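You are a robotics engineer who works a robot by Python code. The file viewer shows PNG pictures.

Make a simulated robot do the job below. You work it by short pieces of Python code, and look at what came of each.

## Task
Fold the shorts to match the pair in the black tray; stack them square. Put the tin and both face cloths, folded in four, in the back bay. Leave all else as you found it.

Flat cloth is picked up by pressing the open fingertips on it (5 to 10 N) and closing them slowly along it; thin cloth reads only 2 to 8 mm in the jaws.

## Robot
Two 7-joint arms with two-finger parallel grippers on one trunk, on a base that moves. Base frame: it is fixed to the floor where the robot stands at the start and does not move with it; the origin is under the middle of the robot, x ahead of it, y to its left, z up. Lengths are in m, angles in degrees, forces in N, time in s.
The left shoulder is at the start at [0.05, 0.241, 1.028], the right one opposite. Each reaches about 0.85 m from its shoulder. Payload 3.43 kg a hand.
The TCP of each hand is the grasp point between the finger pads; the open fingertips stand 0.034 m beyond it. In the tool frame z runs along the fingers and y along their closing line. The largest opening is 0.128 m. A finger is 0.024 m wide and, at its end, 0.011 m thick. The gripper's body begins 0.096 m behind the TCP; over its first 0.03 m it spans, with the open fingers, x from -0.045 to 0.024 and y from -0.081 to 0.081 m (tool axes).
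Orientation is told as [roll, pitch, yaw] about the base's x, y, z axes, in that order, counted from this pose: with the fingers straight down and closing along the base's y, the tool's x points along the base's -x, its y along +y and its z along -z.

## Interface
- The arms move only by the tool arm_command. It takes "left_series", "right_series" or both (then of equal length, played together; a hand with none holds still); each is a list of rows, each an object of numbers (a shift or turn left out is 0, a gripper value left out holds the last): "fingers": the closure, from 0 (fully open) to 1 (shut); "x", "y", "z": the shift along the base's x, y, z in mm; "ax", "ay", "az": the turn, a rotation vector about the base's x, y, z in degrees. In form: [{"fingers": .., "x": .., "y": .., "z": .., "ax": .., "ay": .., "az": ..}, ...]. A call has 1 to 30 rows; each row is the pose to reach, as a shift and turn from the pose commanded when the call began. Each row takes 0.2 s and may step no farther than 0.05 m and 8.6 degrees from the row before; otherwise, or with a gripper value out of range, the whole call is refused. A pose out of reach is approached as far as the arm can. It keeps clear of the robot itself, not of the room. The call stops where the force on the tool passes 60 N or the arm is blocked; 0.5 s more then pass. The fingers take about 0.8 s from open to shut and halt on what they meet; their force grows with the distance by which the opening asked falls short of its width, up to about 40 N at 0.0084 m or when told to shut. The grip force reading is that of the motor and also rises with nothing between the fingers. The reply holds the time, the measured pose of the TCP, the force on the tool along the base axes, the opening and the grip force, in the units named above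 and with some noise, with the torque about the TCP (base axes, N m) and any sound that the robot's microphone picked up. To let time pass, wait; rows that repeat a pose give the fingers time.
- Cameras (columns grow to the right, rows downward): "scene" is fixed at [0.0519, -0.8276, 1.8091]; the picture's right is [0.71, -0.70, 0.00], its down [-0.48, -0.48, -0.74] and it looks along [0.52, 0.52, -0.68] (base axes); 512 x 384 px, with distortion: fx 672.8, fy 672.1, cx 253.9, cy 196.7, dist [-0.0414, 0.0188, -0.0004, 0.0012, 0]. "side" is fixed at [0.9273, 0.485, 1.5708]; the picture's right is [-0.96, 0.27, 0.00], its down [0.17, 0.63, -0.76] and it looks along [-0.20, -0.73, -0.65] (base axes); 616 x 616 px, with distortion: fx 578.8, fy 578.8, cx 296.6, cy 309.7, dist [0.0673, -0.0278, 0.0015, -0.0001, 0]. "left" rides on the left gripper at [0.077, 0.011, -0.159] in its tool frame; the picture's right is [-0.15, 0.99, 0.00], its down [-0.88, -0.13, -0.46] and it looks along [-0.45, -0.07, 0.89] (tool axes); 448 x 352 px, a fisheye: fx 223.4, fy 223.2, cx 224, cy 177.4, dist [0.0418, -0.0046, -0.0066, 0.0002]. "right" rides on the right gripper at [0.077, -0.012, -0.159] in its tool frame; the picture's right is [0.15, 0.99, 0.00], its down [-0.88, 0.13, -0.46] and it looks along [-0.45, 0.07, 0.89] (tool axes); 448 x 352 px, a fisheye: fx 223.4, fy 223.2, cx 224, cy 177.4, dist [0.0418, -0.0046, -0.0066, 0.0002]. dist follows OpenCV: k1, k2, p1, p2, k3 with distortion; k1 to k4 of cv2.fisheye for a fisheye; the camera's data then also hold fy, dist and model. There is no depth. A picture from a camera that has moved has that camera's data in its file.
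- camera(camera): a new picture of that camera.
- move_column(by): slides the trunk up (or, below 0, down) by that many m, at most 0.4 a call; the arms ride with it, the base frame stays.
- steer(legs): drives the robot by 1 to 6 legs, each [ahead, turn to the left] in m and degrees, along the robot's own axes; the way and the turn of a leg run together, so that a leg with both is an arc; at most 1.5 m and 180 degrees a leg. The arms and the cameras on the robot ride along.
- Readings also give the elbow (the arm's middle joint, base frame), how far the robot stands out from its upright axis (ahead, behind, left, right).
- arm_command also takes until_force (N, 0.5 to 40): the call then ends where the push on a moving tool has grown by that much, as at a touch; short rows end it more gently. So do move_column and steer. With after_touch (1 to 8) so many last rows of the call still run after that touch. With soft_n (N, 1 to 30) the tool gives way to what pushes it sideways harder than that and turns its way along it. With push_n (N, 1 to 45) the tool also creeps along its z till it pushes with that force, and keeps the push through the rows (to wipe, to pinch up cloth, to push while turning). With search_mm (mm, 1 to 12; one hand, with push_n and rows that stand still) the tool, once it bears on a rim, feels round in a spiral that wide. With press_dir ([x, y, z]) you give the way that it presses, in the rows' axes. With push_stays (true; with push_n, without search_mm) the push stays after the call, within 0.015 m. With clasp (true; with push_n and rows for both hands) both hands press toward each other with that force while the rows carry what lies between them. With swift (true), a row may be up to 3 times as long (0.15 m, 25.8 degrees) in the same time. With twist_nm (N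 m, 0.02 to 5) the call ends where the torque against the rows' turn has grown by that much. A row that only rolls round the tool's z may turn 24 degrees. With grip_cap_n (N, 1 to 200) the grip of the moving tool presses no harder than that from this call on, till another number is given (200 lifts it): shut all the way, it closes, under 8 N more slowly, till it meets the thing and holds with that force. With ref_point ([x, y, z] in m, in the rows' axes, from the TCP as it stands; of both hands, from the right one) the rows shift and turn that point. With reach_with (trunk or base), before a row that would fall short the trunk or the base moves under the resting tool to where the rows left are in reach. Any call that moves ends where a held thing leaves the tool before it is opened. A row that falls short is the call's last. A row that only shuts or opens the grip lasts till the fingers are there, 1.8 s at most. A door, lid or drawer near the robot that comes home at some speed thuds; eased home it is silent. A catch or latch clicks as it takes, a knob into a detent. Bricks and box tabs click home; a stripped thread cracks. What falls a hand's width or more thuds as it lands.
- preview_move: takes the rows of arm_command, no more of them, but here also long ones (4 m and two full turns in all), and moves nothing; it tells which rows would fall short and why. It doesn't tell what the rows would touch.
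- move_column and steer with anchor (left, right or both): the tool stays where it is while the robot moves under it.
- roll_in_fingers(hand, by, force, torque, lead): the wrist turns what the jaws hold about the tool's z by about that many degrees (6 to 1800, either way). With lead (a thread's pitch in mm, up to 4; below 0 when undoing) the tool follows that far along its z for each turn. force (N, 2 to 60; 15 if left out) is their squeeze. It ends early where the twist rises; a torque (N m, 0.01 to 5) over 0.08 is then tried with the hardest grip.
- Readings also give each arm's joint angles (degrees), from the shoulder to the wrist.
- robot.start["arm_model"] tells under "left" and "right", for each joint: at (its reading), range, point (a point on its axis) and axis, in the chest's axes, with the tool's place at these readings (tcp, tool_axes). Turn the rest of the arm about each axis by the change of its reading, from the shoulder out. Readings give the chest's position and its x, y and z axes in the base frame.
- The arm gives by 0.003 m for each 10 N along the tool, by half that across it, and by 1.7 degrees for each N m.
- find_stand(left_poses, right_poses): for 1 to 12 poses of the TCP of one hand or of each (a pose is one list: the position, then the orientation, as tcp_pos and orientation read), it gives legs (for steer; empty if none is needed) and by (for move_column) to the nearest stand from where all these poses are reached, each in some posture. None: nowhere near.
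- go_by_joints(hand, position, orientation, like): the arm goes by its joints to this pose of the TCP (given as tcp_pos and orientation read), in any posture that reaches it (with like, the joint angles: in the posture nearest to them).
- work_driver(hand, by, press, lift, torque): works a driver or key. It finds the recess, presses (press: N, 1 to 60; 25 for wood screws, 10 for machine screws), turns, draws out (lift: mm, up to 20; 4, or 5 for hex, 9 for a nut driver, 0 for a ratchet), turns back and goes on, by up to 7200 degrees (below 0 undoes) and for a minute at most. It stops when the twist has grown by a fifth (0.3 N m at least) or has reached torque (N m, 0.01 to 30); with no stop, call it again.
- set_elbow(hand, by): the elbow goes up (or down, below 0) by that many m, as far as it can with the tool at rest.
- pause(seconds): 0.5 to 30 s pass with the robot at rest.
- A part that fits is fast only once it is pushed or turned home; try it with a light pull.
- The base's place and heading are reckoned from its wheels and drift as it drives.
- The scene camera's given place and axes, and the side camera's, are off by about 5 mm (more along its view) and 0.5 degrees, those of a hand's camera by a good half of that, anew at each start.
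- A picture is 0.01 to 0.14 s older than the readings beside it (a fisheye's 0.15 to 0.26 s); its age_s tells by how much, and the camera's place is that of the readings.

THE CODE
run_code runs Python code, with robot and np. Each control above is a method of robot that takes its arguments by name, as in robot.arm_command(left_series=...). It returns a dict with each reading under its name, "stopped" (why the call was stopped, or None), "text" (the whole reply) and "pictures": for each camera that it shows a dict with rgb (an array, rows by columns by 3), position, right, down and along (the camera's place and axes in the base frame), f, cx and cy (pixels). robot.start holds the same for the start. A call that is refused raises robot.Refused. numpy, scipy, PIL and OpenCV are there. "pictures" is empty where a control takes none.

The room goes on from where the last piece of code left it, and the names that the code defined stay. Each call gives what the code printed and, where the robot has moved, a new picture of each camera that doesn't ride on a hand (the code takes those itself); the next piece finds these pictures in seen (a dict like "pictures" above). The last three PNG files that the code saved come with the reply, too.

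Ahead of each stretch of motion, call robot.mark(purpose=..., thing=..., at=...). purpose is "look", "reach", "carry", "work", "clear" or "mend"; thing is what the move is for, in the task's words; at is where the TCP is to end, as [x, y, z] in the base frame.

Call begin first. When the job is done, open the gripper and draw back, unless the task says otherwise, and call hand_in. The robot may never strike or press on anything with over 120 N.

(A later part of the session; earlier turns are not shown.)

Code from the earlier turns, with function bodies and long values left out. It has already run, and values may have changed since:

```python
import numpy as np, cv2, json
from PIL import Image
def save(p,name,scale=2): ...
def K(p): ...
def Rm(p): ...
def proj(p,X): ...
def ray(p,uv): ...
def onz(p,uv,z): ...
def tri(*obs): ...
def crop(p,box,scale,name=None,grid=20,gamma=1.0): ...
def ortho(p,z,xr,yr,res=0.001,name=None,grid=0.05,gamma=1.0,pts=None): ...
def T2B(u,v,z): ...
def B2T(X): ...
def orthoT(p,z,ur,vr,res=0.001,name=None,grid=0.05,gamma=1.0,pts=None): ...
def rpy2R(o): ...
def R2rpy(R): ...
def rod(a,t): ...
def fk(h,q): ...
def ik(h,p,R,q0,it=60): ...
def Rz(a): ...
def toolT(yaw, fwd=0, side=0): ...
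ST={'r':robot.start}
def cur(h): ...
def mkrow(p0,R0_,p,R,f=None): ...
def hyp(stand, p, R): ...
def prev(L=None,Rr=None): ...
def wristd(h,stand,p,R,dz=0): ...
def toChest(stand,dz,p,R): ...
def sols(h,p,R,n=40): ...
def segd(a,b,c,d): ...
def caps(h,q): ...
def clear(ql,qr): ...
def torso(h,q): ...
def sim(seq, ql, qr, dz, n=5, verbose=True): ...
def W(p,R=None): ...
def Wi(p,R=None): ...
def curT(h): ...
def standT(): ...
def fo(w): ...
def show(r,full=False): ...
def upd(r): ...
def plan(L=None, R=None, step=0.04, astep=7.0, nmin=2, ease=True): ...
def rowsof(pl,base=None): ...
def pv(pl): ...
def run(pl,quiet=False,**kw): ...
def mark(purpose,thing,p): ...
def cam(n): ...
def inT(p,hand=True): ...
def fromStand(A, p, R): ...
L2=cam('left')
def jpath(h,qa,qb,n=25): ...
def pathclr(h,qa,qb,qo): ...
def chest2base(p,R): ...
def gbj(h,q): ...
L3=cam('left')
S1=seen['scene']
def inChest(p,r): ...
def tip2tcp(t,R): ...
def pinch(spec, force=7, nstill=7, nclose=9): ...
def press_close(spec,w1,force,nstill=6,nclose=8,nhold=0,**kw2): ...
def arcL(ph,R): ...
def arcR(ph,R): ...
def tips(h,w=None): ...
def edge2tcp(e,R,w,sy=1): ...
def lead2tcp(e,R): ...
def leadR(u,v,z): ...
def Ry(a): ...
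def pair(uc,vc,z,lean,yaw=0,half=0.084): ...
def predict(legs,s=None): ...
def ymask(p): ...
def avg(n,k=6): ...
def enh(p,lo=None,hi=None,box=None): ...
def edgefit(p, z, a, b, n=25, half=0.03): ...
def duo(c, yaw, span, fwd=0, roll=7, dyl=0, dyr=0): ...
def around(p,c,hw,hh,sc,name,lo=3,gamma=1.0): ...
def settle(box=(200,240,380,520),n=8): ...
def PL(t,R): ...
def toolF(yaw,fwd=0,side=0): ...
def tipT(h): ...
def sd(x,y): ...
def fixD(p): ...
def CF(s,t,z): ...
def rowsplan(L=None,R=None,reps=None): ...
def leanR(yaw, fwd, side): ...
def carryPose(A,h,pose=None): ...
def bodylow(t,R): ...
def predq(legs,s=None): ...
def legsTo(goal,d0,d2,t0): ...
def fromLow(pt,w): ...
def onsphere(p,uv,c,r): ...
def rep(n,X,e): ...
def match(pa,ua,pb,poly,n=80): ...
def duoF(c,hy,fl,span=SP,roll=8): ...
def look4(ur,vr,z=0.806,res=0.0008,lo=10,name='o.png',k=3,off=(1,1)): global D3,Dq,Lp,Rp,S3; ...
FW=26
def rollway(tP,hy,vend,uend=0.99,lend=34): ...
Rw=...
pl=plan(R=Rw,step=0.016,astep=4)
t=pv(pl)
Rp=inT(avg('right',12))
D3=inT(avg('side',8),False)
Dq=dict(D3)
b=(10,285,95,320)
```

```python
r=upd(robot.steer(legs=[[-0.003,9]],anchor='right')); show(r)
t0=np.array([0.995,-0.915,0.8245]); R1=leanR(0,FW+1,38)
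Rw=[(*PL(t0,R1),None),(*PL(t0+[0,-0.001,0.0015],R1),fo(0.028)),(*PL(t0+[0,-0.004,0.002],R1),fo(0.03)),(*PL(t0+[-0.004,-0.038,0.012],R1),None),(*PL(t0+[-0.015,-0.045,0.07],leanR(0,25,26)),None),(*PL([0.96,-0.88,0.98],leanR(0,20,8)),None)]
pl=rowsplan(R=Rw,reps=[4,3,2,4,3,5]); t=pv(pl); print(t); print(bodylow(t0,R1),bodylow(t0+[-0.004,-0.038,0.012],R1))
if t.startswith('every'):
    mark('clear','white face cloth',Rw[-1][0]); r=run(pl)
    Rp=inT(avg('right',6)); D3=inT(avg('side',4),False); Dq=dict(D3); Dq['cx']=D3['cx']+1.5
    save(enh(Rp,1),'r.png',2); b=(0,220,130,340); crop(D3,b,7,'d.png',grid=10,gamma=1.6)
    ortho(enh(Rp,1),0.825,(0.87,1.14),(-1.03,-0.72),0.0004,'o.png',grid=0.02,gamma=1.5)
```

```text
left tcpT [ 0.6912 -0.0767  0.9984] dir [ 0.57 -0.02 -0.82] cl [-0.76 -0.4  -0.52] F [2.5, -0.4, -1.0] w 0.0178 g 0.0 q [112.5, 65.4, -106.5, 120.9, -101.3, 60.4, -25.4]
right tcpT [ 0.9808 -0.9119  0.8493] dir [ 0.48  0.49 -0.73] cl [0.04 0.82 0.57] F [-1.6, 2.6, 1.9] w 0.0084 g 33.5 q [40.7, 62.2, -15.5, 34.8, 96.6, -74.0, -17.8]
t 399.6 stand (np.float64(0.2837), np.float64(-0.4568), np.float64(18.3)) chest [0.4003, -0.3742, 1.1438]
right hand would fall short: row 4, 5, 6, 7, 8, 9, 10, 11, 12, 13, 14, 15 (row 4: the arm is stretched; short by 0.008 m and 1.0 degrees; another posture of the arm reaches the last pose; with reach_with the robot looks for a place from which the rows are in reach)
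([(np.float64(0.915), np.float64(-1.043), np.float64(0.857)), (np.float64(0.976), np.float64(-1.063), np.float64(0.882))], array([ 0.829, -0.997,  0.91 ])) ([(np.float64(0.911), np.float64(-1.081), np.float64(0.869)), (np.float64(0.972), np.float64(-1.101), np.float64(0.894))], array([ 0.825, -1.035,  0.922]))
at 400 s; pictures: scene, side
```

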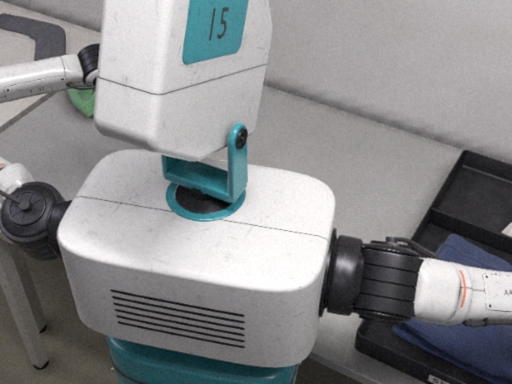

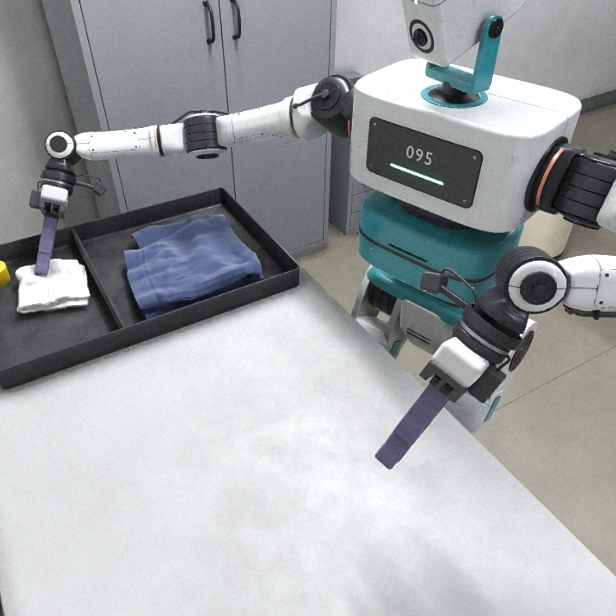

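```python
S=avg('side',4); D=avg('scene',4); Rp=avg('right',3); Lp=avg('left',3)
save(S,'s.png',1.5); save(D,'d.png',2); 
Image.fromarray(np.hstack([Lp['rgb'],Rp['rgb']])).resize((1792,704),Image.LANCZOS).save('h.png')
show(ST['r'])
```

```text
left tcpT [ 0.6912 -0.0767  0.9984] dir [ 0.57 -0.02 -0.82] cl [-0.76 -0.4  -0.52] F [2.5, -0.4, -1.0] w 0.0178 g 0.0 q [112.5, 65.4, -106.5, 120.9, -101.3, 60.4, -25.4]
right tcpT [ 0.9808 -0.9119  0.8493] dir [ 0.48  0.49 -0.73] cl [0.04 0.82 0.57] F [-1.6, 2.6, 1.9] w 0.0084 g 33.5 q [40.7, 62.2, -15.5, 34.8, 96.6, -74.0, -17.8]
t 399.6 stand (np.float64(0.2837), np.float64(-0.4568), np.float64(18.3)) chest [0.4003, -0.3742, 1.1438]
at 400 s; pictures: s.png, d.png, h.png
```

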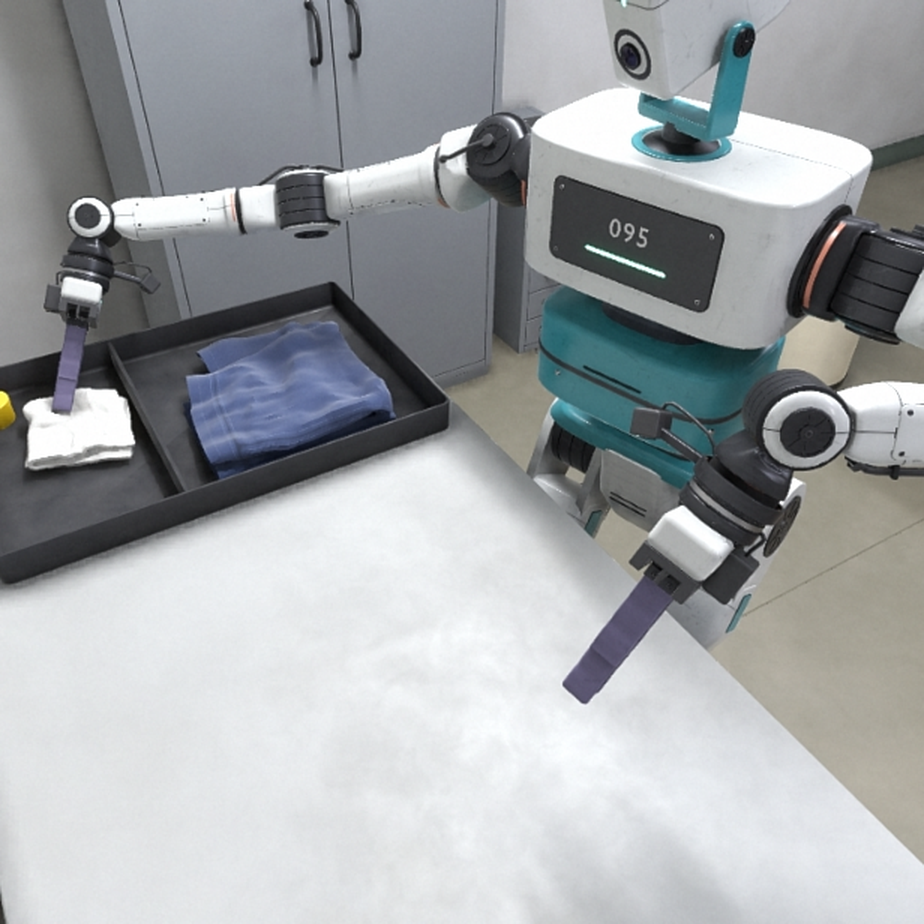

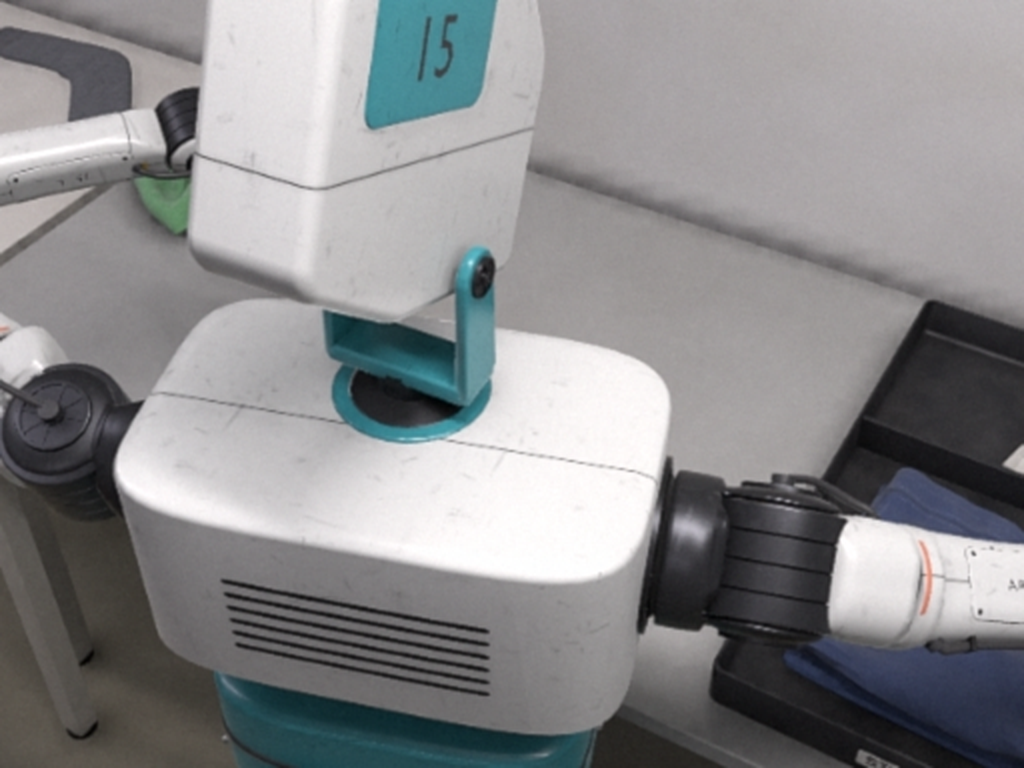

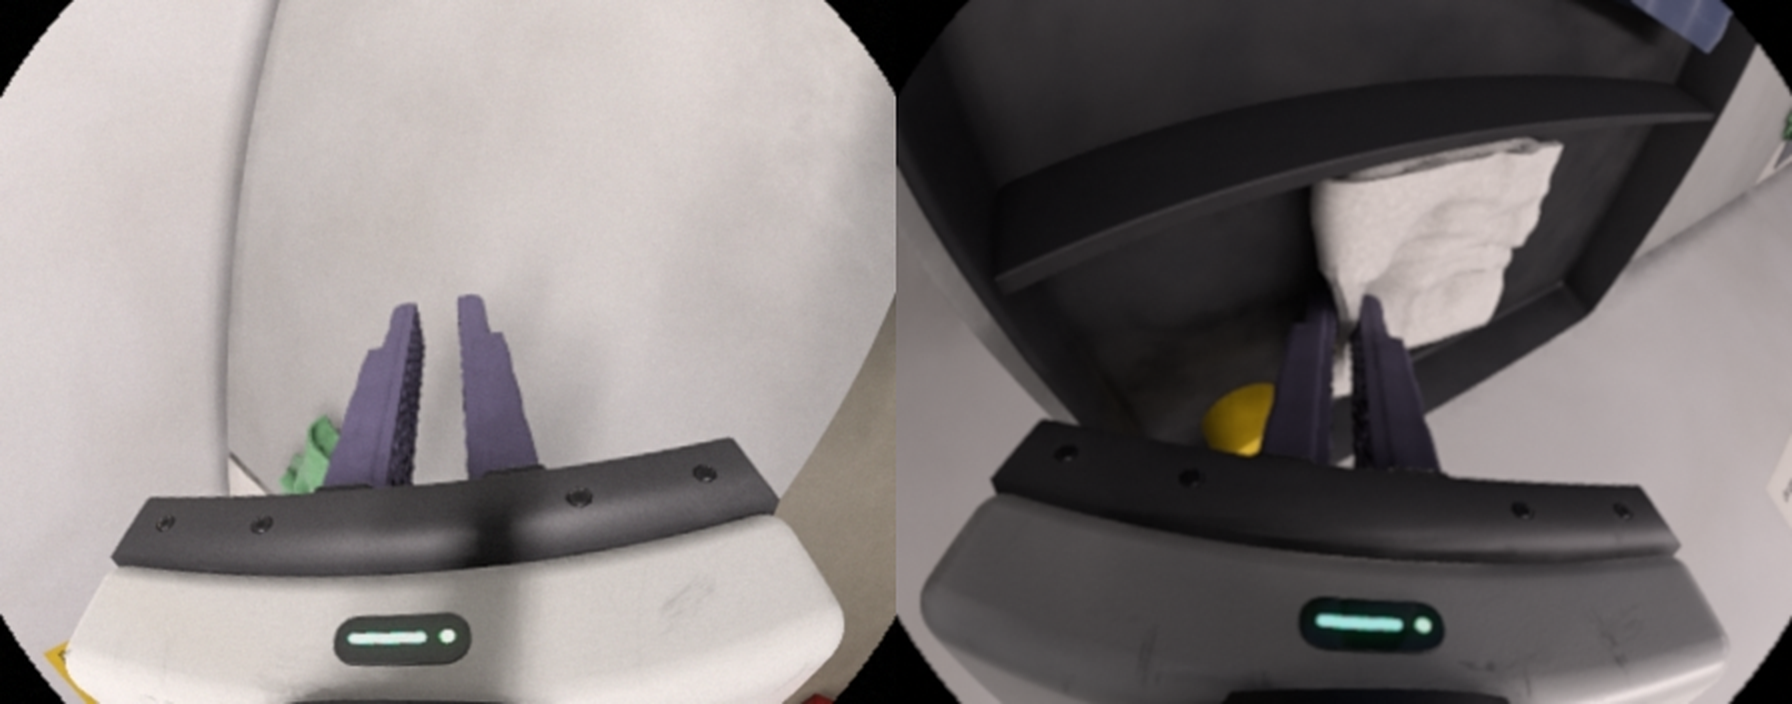

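```python
for name,(fw,sd,sd2,off) in dict(a=(29,33,33,0.03),b=(30,30,30,0.03),c=(32,32,32,0.03),d=(30,28,26,0.02),e=(33,35,35,0.03)).items():
    R1=leanR(-2,fw,sd); R2=leanR(-2,fw,sd2); t1=np.array([0.994,-0.913,0.8245])
    wp=[PL(t1,R1)+(None,), PL(t1+[0,-0.002,0.004],R1)+(fo(0.028),), PL(t1+[-0.012,-off,0.02],R2)+(None,), PL(t1+[-0.03,-off,0.06],R2)+(None,), PL([0.93,-0.86,0.98],leanR(5,26,15))+(None,)]
    pl=rowsplan(R=wp,reps=[3,4,3,2,5])
    print(name,pv(pl)[:400]); print(bodylow(t1,R1))
```

```text
a every row is in reach
([(np.float64(0.906), np.float64(-1.034), np.float64(0.866)), (np.float64(0.965), np.float64(-1.054), np.float64(0.894))], array([ 0.821, -0.978,  0.911]))
b every row is in reach
([(np.float64(0.904), np.float64(-1.03), np.float64(0.871)), (np.float64(0.963), np.float64(-1.05), np.float64(0.901))], array([ 0.82 , -0.972,  0.912]))
c every row is in reach
([(np.float64(0.901), np.float64(-1.03), np.float64(0.864)), (np.float64(0.958), np.float64(-1.052), np.float64(0.895))], array([ 0.816, -0.971,  0.905]))
d every row is in reach
([(np.float64(0.904), np.float64(-1.029), np.float64(0.875)), (np.float64(0.963), np.float64(-1.047), np.float64(0.906))], array([ 0.82 , -0.968,  0.915]))
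e every row is in reach
([(np.float64(0.899), np.float64(-1.031), np.float64(0.857)), (np.float64(0.956), np.float64(-1.055), np.float64(0.887))], array([ 0.814, -0.973,  0.899]))
at 400 s; pictures: scene, side
```

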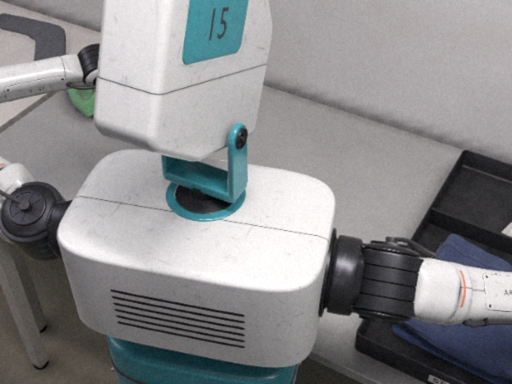

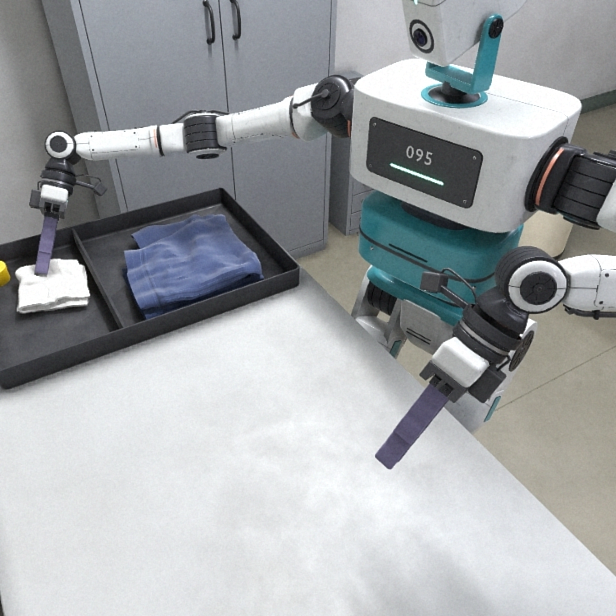

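```python
R1=leanR(-2,29,33); t1=np.array([0.994,-0.914,0.8245])
mark('carry','white face cloth',tip2tcp(t1,R1))
r=run(rowsplan(R=[PL(t1,R1)+(None,)],reps=[4]),quiet=True)
pe=PL([0.92,-0.86,0.97],leanR(5,26,15))
mark('clear','white face cloth',pe[0])
wp=[PL(t1+[0,-0.002,0.004],R1)+(fo(0.028),), PL(t1+[-0.010,-0.03,0.016],R1)+(None,), PL(t1+[-0.028,-0.036,0.055],R1)+(None,), pe+(None,)]
pl=rowsplan(R=wp,reps=[4,3,2,5]); print(pv(pl))
r=run(pl)
look4((0.85,1.16),(-1.04,-0.58),z=0.825,res=0.0007,lo=2)
crop(D3,(0,220,140,360),6,'c.png')
```

```text
every row is in reach
left tcpT [ 0.6913 -0.0769  0.9984] dir [ 0.57 -0.02 -0.82] cl [-0.76 -0.4  -0.52] F [3.5, -0.5, -1.7] w 0.0178 g 0.1 q [112.5, 65.4, -106.5, 120.9, -101.3, 60.4, -25.4]
right tcpT [ 0.9057 -0.8691  0.9993] dir [ 0.42  0.26 -0.87] cl [-0.08  0.96  0.25] F [0.0, -1.0, 0.8] w 0.0285 g 0.0 q [-6.9, 85.1, 23.7, 84.2, 94.0, -78.5, 9.2]
t 404.3 stand (np.float64(0.2837), np.float64(-0.4568), np.float64(18.3)) chest [0.4003, -0.3743, 1.1436]
  | right joints allow a turn about the tool's z of: [160.0, -180.0]
at 404 s; pictures: scene, side, o.png, c.png
```

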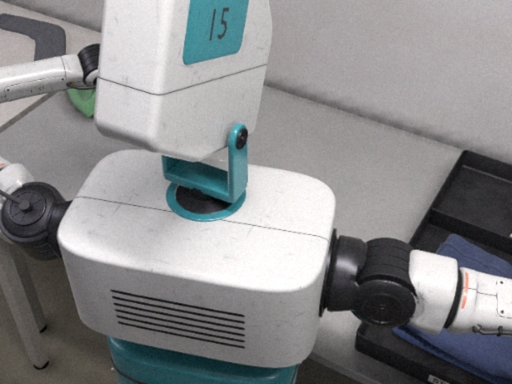

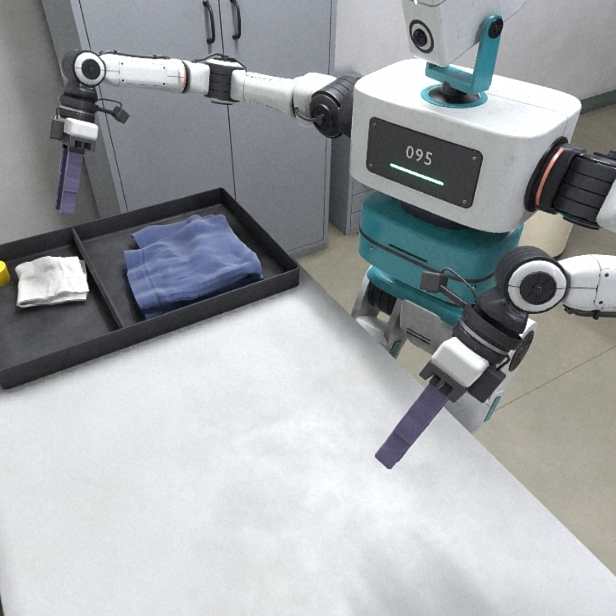

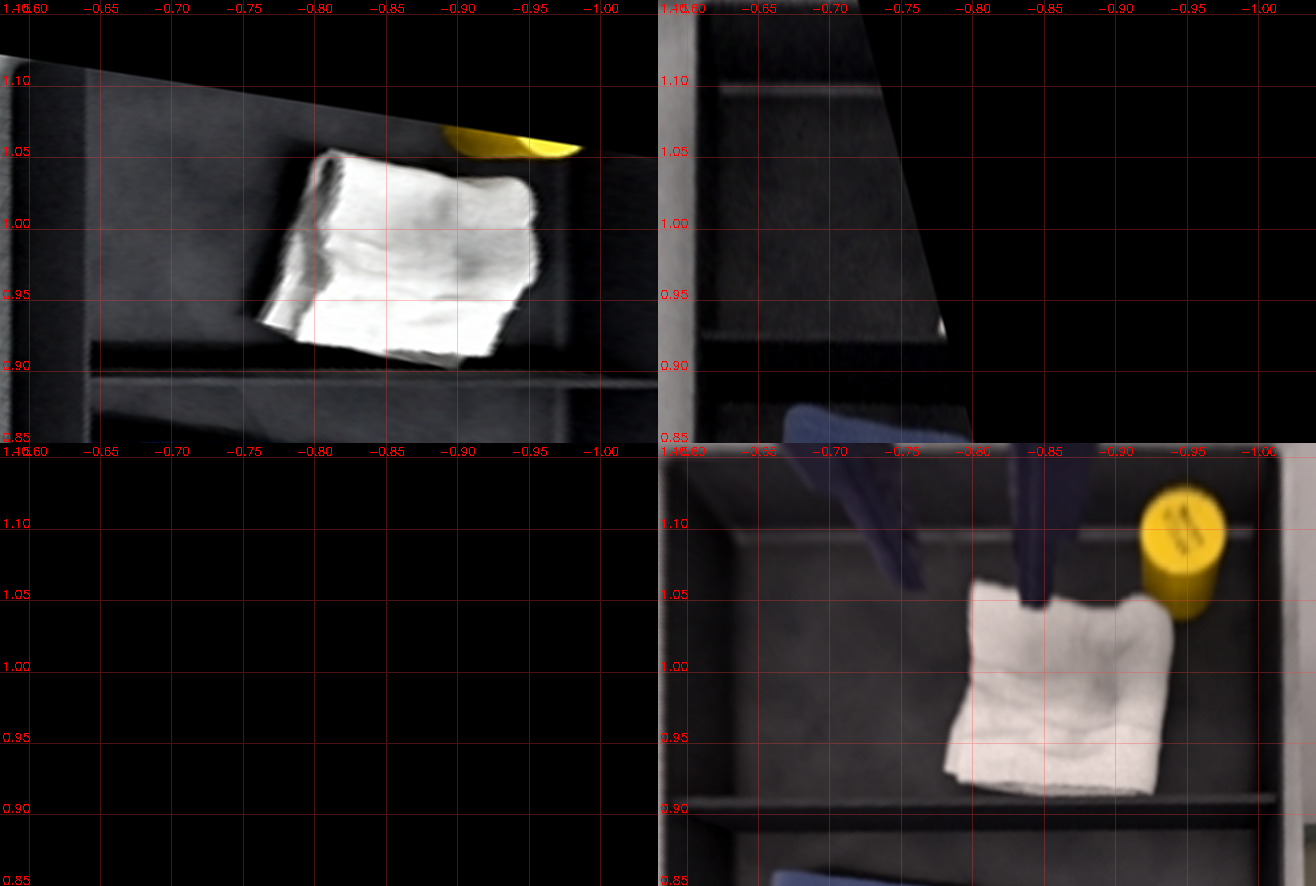

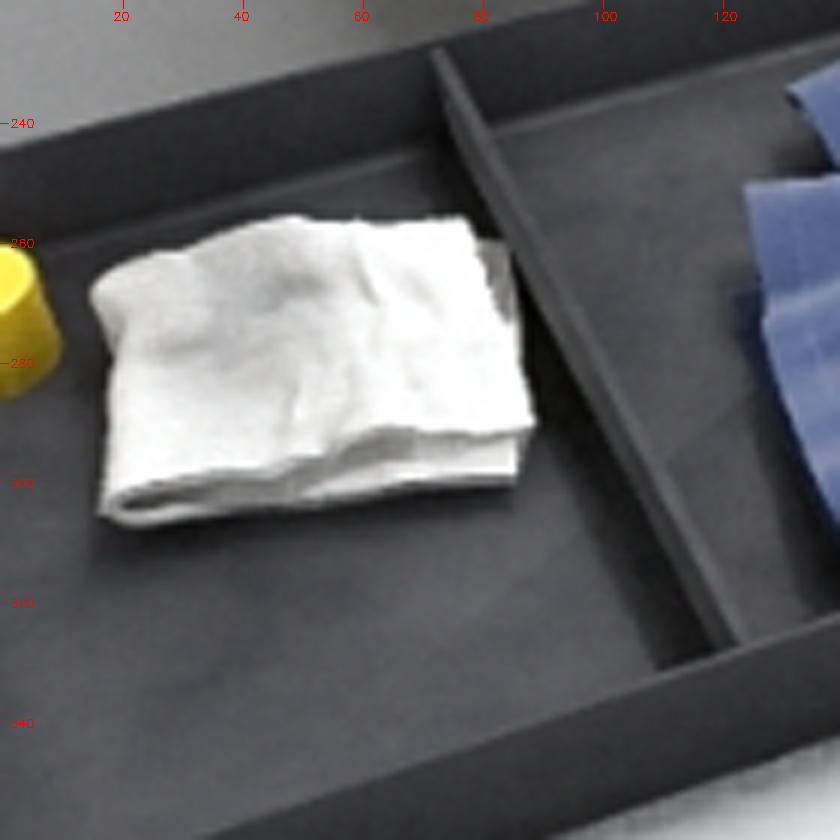

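```python
print(robot.start['pictures'].keys())
S0=inT(robot.start['pictures']['scene'],False)
around(S0,[0.92,0.28,0.82],50,40,9,'a.png',lo=1)
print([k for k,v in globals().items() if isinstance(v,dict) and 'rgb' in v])
G=np.array([0.9,0.27,0.82])
for k,v in list(globals().items()):
    if isinstance(v,dict) and 'rgb' in v and 'position' in v:
        a=v['rgb'].astype(int); m=((a[...,1]-a[...,0]>30)&(a[...,1]-a[...,2]>25)).sum()
        if m>300: print(k,m,np.round(v['position'],3),v.get('model'))
```

```text
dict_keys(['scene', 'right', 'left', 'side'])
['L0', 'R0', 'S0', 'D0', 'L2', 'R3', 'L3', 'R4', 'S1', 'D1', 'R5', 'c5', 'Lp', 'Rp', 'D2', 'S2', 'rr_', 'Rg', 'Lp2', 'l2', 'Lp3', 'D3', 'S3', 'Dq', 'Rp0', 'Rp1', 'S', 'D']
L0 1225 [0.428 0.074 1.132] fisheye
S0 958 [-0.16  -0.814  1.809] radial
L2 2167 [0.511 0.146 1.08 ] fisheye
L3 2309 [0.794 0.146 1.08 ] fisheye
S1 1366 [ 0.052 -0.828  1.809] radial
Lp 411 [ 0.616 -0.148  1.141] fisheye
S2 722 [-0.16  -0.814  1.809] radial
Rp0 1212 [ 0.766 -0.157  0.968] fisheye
at 404 s; pictures: a.png
```

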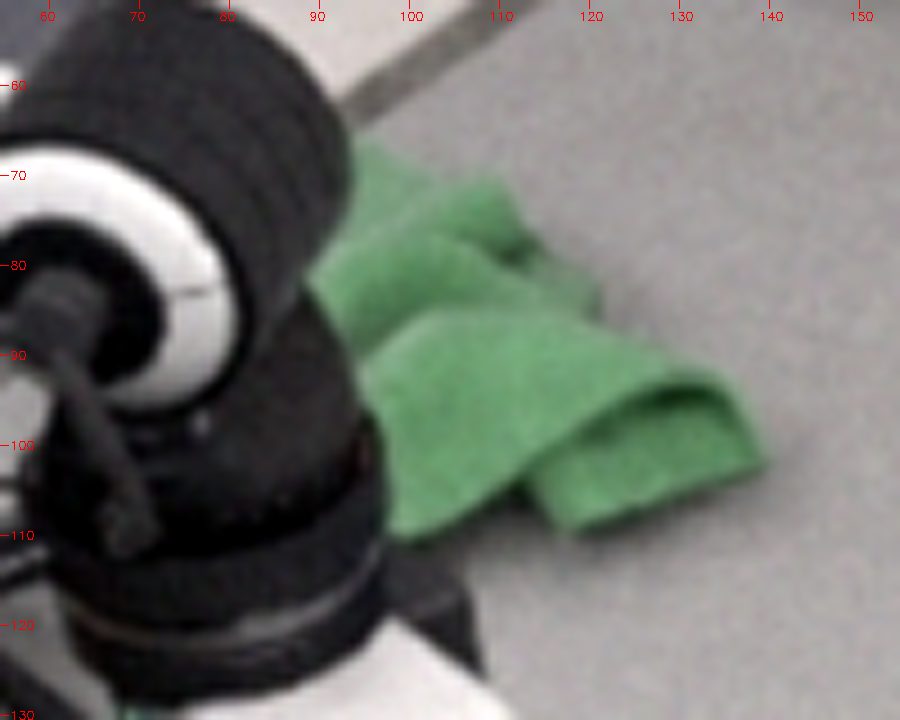

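```python
def gbox(v,pad=12):
    a=v['rgb'].astype(int); m=((a[...,1]-a[...,0]>22)&(a[...,1]-a[...,2]>18)).astype(np.uint8)
    n,lab,st,_=cv2.connectedComponentsWithStats(m); i=1+np.argmax(st[1:,4]); x,y,w,h=st[i,:4]; H,Wd=m.shape
    return (int(max(0,x-pad)),int(max(0,y-pad)),int(min(Wd,x+w+pad)),int(min(H,y+h+pad)))
ims=[]
for k in ['L2','L3','S1','Rp0']:
    v=globals()[k]; b=gbox(v); sc=600/max(b[2]-b[0],b[3]-b[1]); im=crop(v,b,sc,grid=10); c=np.zeros((610,610,3),np.uint8); c[:im.shape[0],:im.shape[1]]=im; ims.append(c); print(k,b,v['position'],v['along'])
Image.fromarray(np.vstack([np.hstack(ims[:2]),np.hstack(ims[2:])])).save('a.png')
```

```text
L2 (300, 121, 411, 198) [0.5115 0.1465 1.0799] [ 0.8035  0.1459 -0.5773]
L3 (368, 3, 448, 111) [0.7937 0.1455 1.0799] [ 0.8038  0.1438 -0.5773]
S1 (53, 55, 151, 128) [ 0.0519 -0.8276  1.8091] [ 0.5182  0.524  -0.6759]
Rp0 (377, 179, 448, 256) [ 0.76598024 -0.15726192  0.9684    ] [ 0.73782386  0.21190755 -0.6408    ]
at 404 s; pictures: a.png
```

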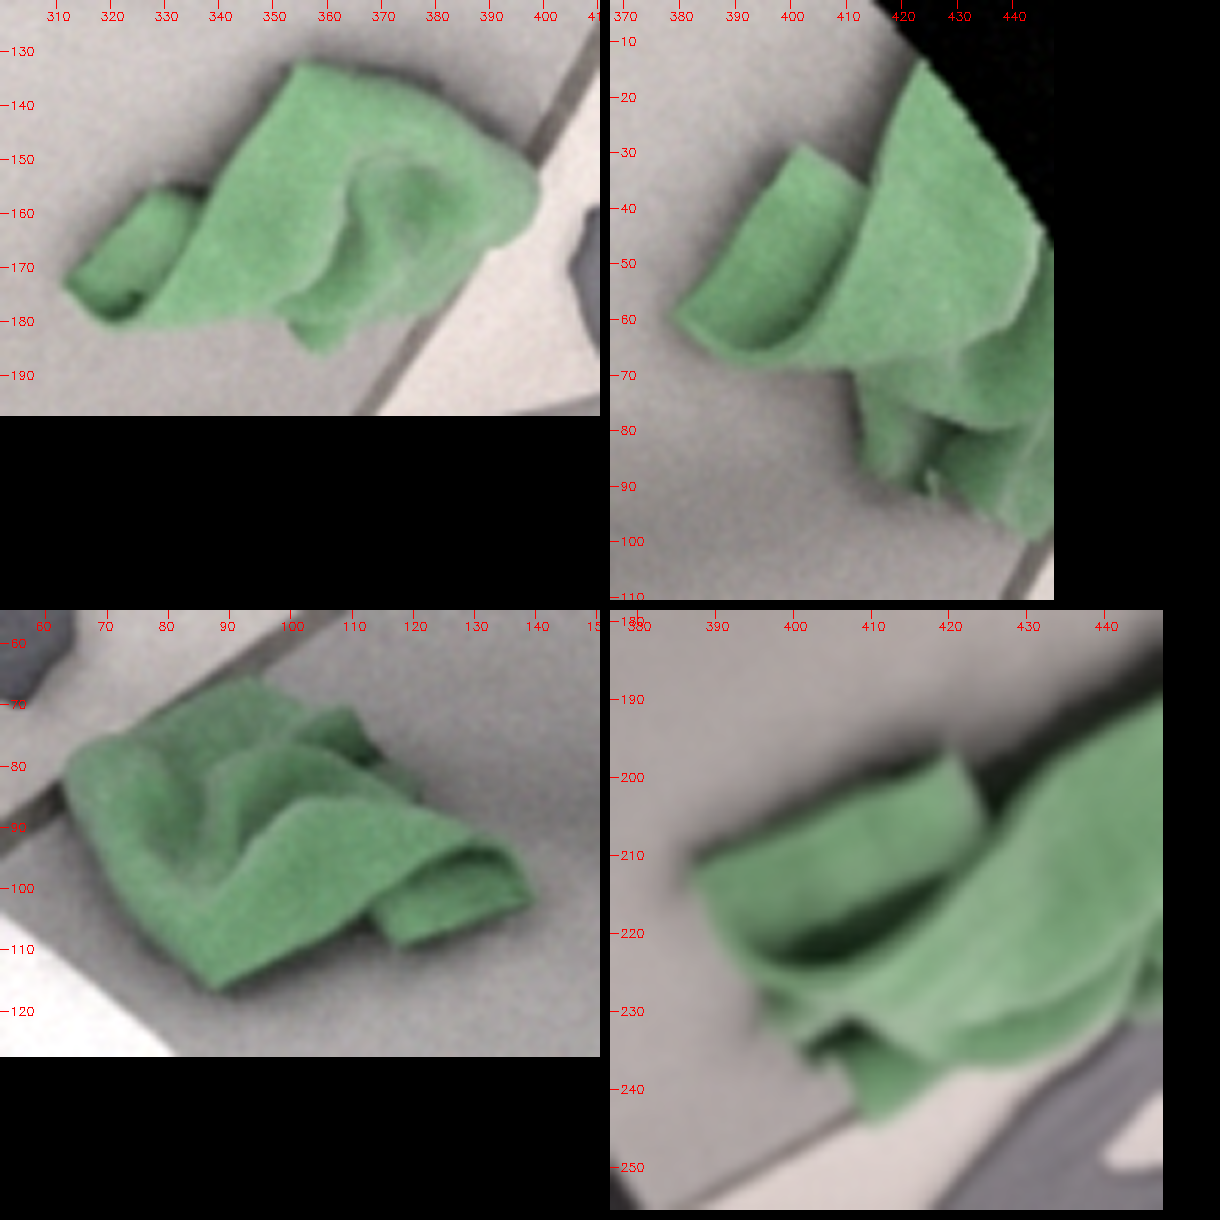

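```python
f=lambda p: inT(p,False)
l2_,l3_,s1_=f(L2),f(L3),f(S1)
print('A',tri((s1_,(87.3,116.5)),(l2_,(354.5,131))), tri((s1_,(87.3,116.5)),(l2_,(354.5,131)),(l3_,(424,12))))
print('B',tri((s1_,(118,110)),(l2_,(327,155)),(l3_,(401,28))))
print('fold low',tri((s1_,(139,101.5)),(l2_,(311.5,173)),(l3_,(379,59))))
for uv in [(95,112.5),(103,107.5),(112,102),(120,97),(128,93.5),(134,94.5)]:
    print(uv,match(s1_,uv,l3_,[(424,12),(419,21),(415,33),(412,46),(406,58),(399,65),(391,66),(384,63),(379,59)]))
ims=[ortho(enh(p,2),0.81,(0.76,1.06),(0.12,0.44),0.0005) for p in (s1_,l2_)]
Image.fromarray(np.hstack(ims)).save('a.png')
```

```text
A (array([0.77614633, 0.20964371, 0.85263216]), [0.0026, 0.0026]) (array([0.85601499, 0.28282846, 0.7737324 ]), [0.0108, 0.0066, 0.0044])
B (array([0.88510662, 0.20440329, 0.80728829]), [0.0054, 0.002, 0.0035])
fold low (array([0.9392276 , 0.17751408, 0.81030107]), [0.0061, 0.0006, 0.0055])
(95, 112.5) (array([0.85394474, 0.25887942, 0.79700713]), (np.float64(0.0053), array([424.,  12.])))
(103, 107.5) (array([0.84818464, 0.2214579 , 0.83003084]), (np.float64(0.0046), array([424.,  12.])))
(112, 102) (array([0.84205318, 0.18157515, 0.86506124]), (np.float64(0.0037), array([424.,  12.])))
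(120, 97) (array([0.8368211 , 0.14761862, 0.8950394 ]), (np.float64(0.0031), array([424.,  12.])))
(128, 93.5) (array([0.83222588, 0.11712496, 0.92000663]), (np.float64(0.0011), array([424.,  12.])))
(134, 94.5) (array([0.93142596, 0.19075547, 0.83582708]), (np.float64(0.0), array([400.,  64.])))
at 404 s; pictures: a.png
```

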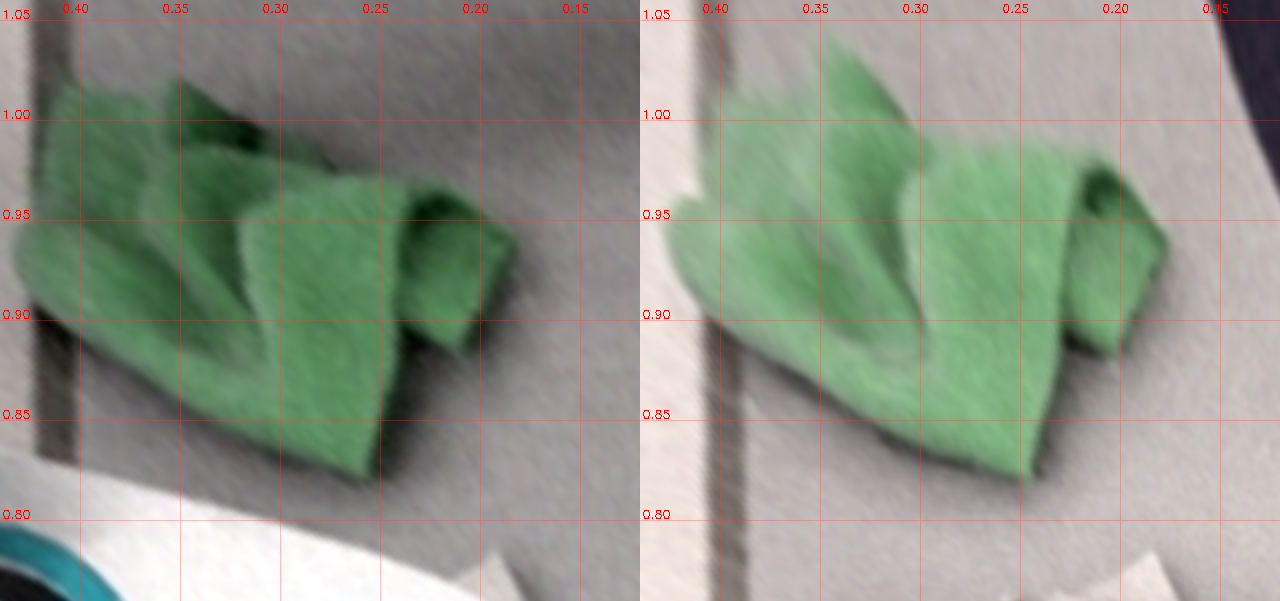

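```python
st=(0.2837,-0.4568,9.0)
ql=np.array(ST['r']['left_joint angles']); qr=np.array(ST['r']['right_joint angles'])
L0_=carryPose(st,'left'); R0c=carryPose(st,'right')
Rg_=toolF(-20,0,58); print(Rg_.round(2))
tA=np.array([0.84,0.262,0.826]); hd=Rz(70)@[1,0,0]
seq=[(st,L0_,R0c),(st,PL(tA-hd*0.09+[0,0,0.03],Rg_),R0c),(st,PL(tA,Rg_),R0c),(st,PL([0.80,0.15,1.05],toolF(-50,-10,40)),PL([0.78,-0.65,1.0],toolT(25,50))),(st,PL([0.76,-0.22,1.15],toolF(-112,-26,18)),PL([0.68,-0.47,0.96],toolT(40,66)))]
sim(seq,ql,qr,0.116);
```

```text
[[ 0.94 -0.18  0.29]
 [-0.34 -0.5   0.8 ]
 [ 0.   -0.85 -0.53]]
L [ 112.   65. -107.  121. -102.   60.  -25.] 0.000 0.213 | R [ -7.  85.  24.  84.  94. -79.   9.] 0.000 0.333 | clr (np.float64(0.372), 0, 0)
L [  91.   49. -120.   81. -145.   77.   25.] 0.000 0.279 | R [ -7.  85.  24.  84.  94. -79.   9.] 0.000 0.333 | clr (np.float64(0.372), 0, 0)
L [  84.   43. -119.   54. -141.   58.   17.] 0.000 0.267 | R [ -7.  85.  24.  84.  94. -79.   9.] 0.000 0.333 | clr (np.float64(0.372), 0, 0)
L [ 121.   61. -113.   88. -114.   79.  -36.] 0.000 0.292 | R [  6.  82.   5. 142.  64. -63.  40.] 0.006 0.164 | clr (np.float64(0.372), 0, 0)
L [132.  30. -98.  99. -84.  97. -60.] 0.000 0.168 | R [ 28.  61. -58. 142.   4. -41.  58.] 0.079 0.077 | clr (np.float64(0.277), 5, 5)
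at 404 s; pictures: none, as the robot has not moved
```

```python
tA=np.array([0.84,0.262,0.826]); Rg_=toolF(-20,0,58); hd=Rz(70)@[1,0,0]
mark('reach','green face cloth',tip2tcp(tA,Rg_))
LgA=inT(avg('left',3))
r=upd(robot.steer(legs=[[0,-9.3]])); show(r)
LgB=inT(avg('left',3))
tpre=tA-hd*0.075+[0,0,0.018]
pl=plan(L=[PL(tpre,Rg_)+(fo(0.036),)]); print(pv(pl))
r=run(pl)
LgC=inT(avg('left',5)); S3=inT(avg('scene',5),False)
save(LgC,'a.png',2.5)
around(S3,[0.88,0.24,0.82],60,45,8,'b.png',lo=1);
```

```text
left tcpT [ 0.7476 -0.1477  0.9983] dir [ 0.56 -0.12 -0.82] cl [-0.81 -0.27 -0.52] F [3.0, -0.7, -1.8] w 0.0178 g 0.1 q [112.5, 65.5, -106.5, 120.9, -101.3, 60.4, -25.4]
right tcpT [ 0.831  -0.9649  0.9988] dir [ 0.46  0.19 -0.87] cl [0.08 0.97 0.25] F [1.2, -0.7, 1.0] w 0.0285 g 0.1 q [-6.8, 84.9, 23.8, 84.1, 93.9, -78.7, 9.0]
t 405.8 stand (np.float64(0.2812), np.float64(-0.4583), np.float64(8.8)) chest [0.4003, -0.3743, 1.1436]
every row is in reach
left tcpT [0.8043 0.1645 0.8627] dir [ 0.29  0.8  -0.53] cl [-0.18 -0.5  -0.85] F [-2.3, 0.2, 0.0] w 0.0357 g 0.0 q [88.7, 48.6, -118.3, 76.7, -145.8, 73.4, 23.9]
right tcpT [ 0.8309 -0.9649  0.9989] dir [ 0.46  0.19 -0.87] cl [0.08 0.96 0.25] F [-0.2, 0.7, 1.4] w 0.0285 g 0.1 q [-6.8, 84.8, 23.8, 84.2, 93.8, -78.7, 9.0]
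t 408.6 stand (np.float64(0.2812), np.float64(-0.4583), np.float64(8.8)) chest [0.4002, -0.3743, 1.1441]
  | left joints allow a turn about the tool's z of: [200.0, -160.0]
at 409 s; pictures: scene, side, a.png, b.png
```

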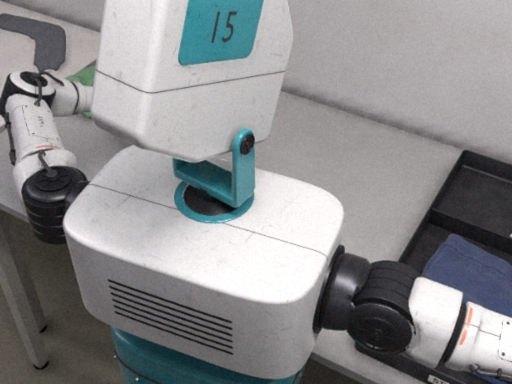

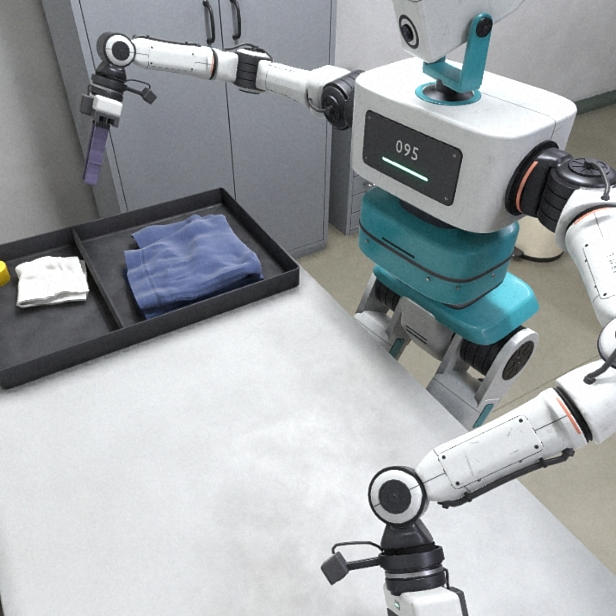

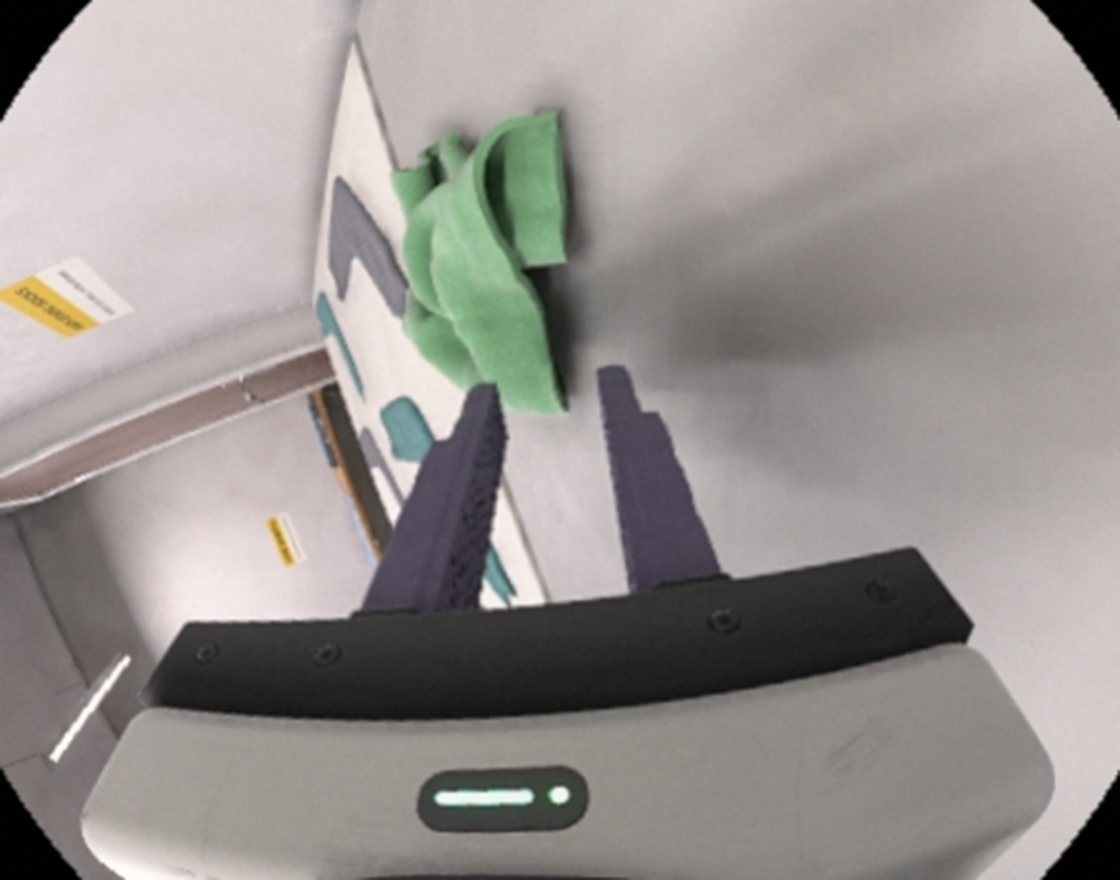

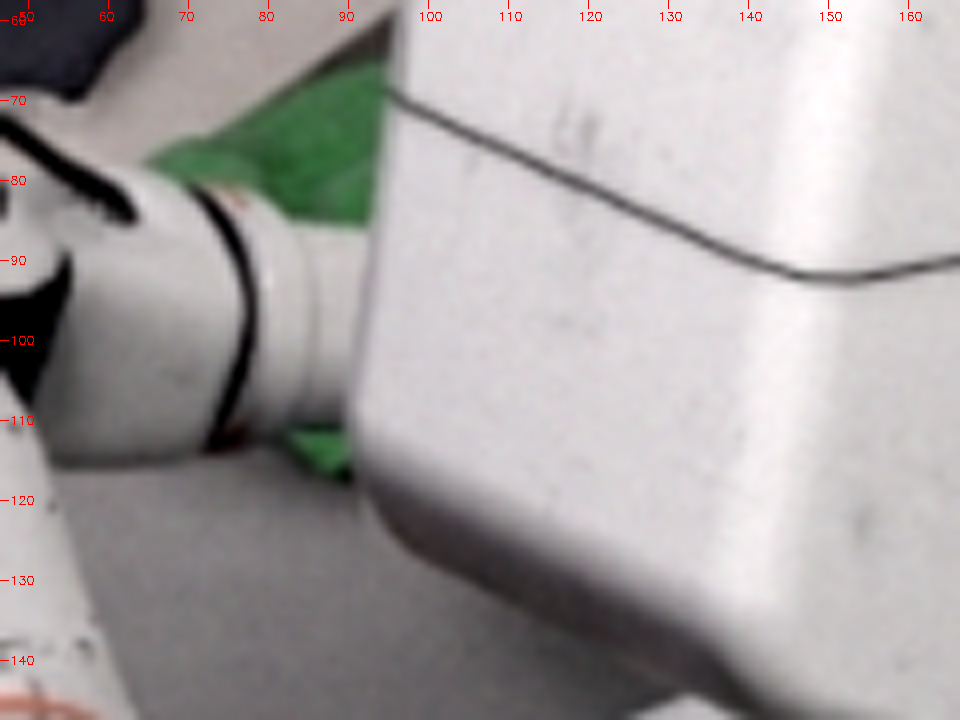

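```python
a=crop(enh(LgC,1,box=(150,30,260,180)),(150,30,270,180),7,None,grid=10)
Image.fromarray(a).save('a.png')
for n,uv in dict(A=(227,164),B=(226.3,105),F=(223,44.5)).items():
    print(n,[onz(LgC,uv,z).round(4) for z in(0.803,0.81)])
print('A s1',[onz(s1_,(87.3,116.5),z).round(4) for z in(0.803,0.81)])
print('B s1',[onz(s1_,(118,110),z).round(4) for z in(0.803,0.81)])
print('F s1',[onz(s1_,(139,101.5),z).round(4) for z in(0.803,0.81)])
print('A l2',[onz(l2_,(354.5,131),z).round(4) for z in(0.803,0.81)])
print('B l3',[onz(l3_,(401,28),z).round(4) for z in(0.803,0.81)])
print('F l3',[onz(l3_,(379,59),z).round(4) for z in(0.803,0.81)])
print(LgC['position'])
ims=[ortho(enh(p,2),0.806,(0.78,1.0),(0.14,0.36),0.0004) for p in (s1_,l3_,LgC)]
Image.fromarray(np.hstack(ims)).save('b.png')
```

```text
A [array([0.7983, 0.2723, 0.803 ]), array([0.7998, 0.2584, 0.81  ])]
B [array([0.8672, 0.2261, 0.803 ]), array([0.8651, 0.2146, 0.81  ])]
F [array([0.9263, 0.192 , 0.803 ]), array([0.9212, 0.1823, 0.81  ])]
A s1 [array([0.8285, 0.2657, 0.803 ]), array([0.8216, 0.2582, 0.81  ])]
B s1 [array([0.8908, 0.216 , 0.803 ]), array([0.8835, 0.2088, 0.81  ])]
F s1 [array([0.949 , 0.1928, 0.803 ]), array([0.9412, 0.1858, 0.81  ])]
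A l2 [array([0.8249, 0.25  , 0.803 ]), array([0.8175, 0.244 , 0.81  ])]
B l3 [array([0.887, 0.204, 0.803]), array([0.8849, 0.1973, 0.81  ])]
F l3 [array([0.9429, 0.1769, 0.803 ]), array([0.9394, 0.1708, 0.81  ])]
[0.82807537 0.00600486 0.937     ]
at 409 s; pictures: a.png, b.png
```

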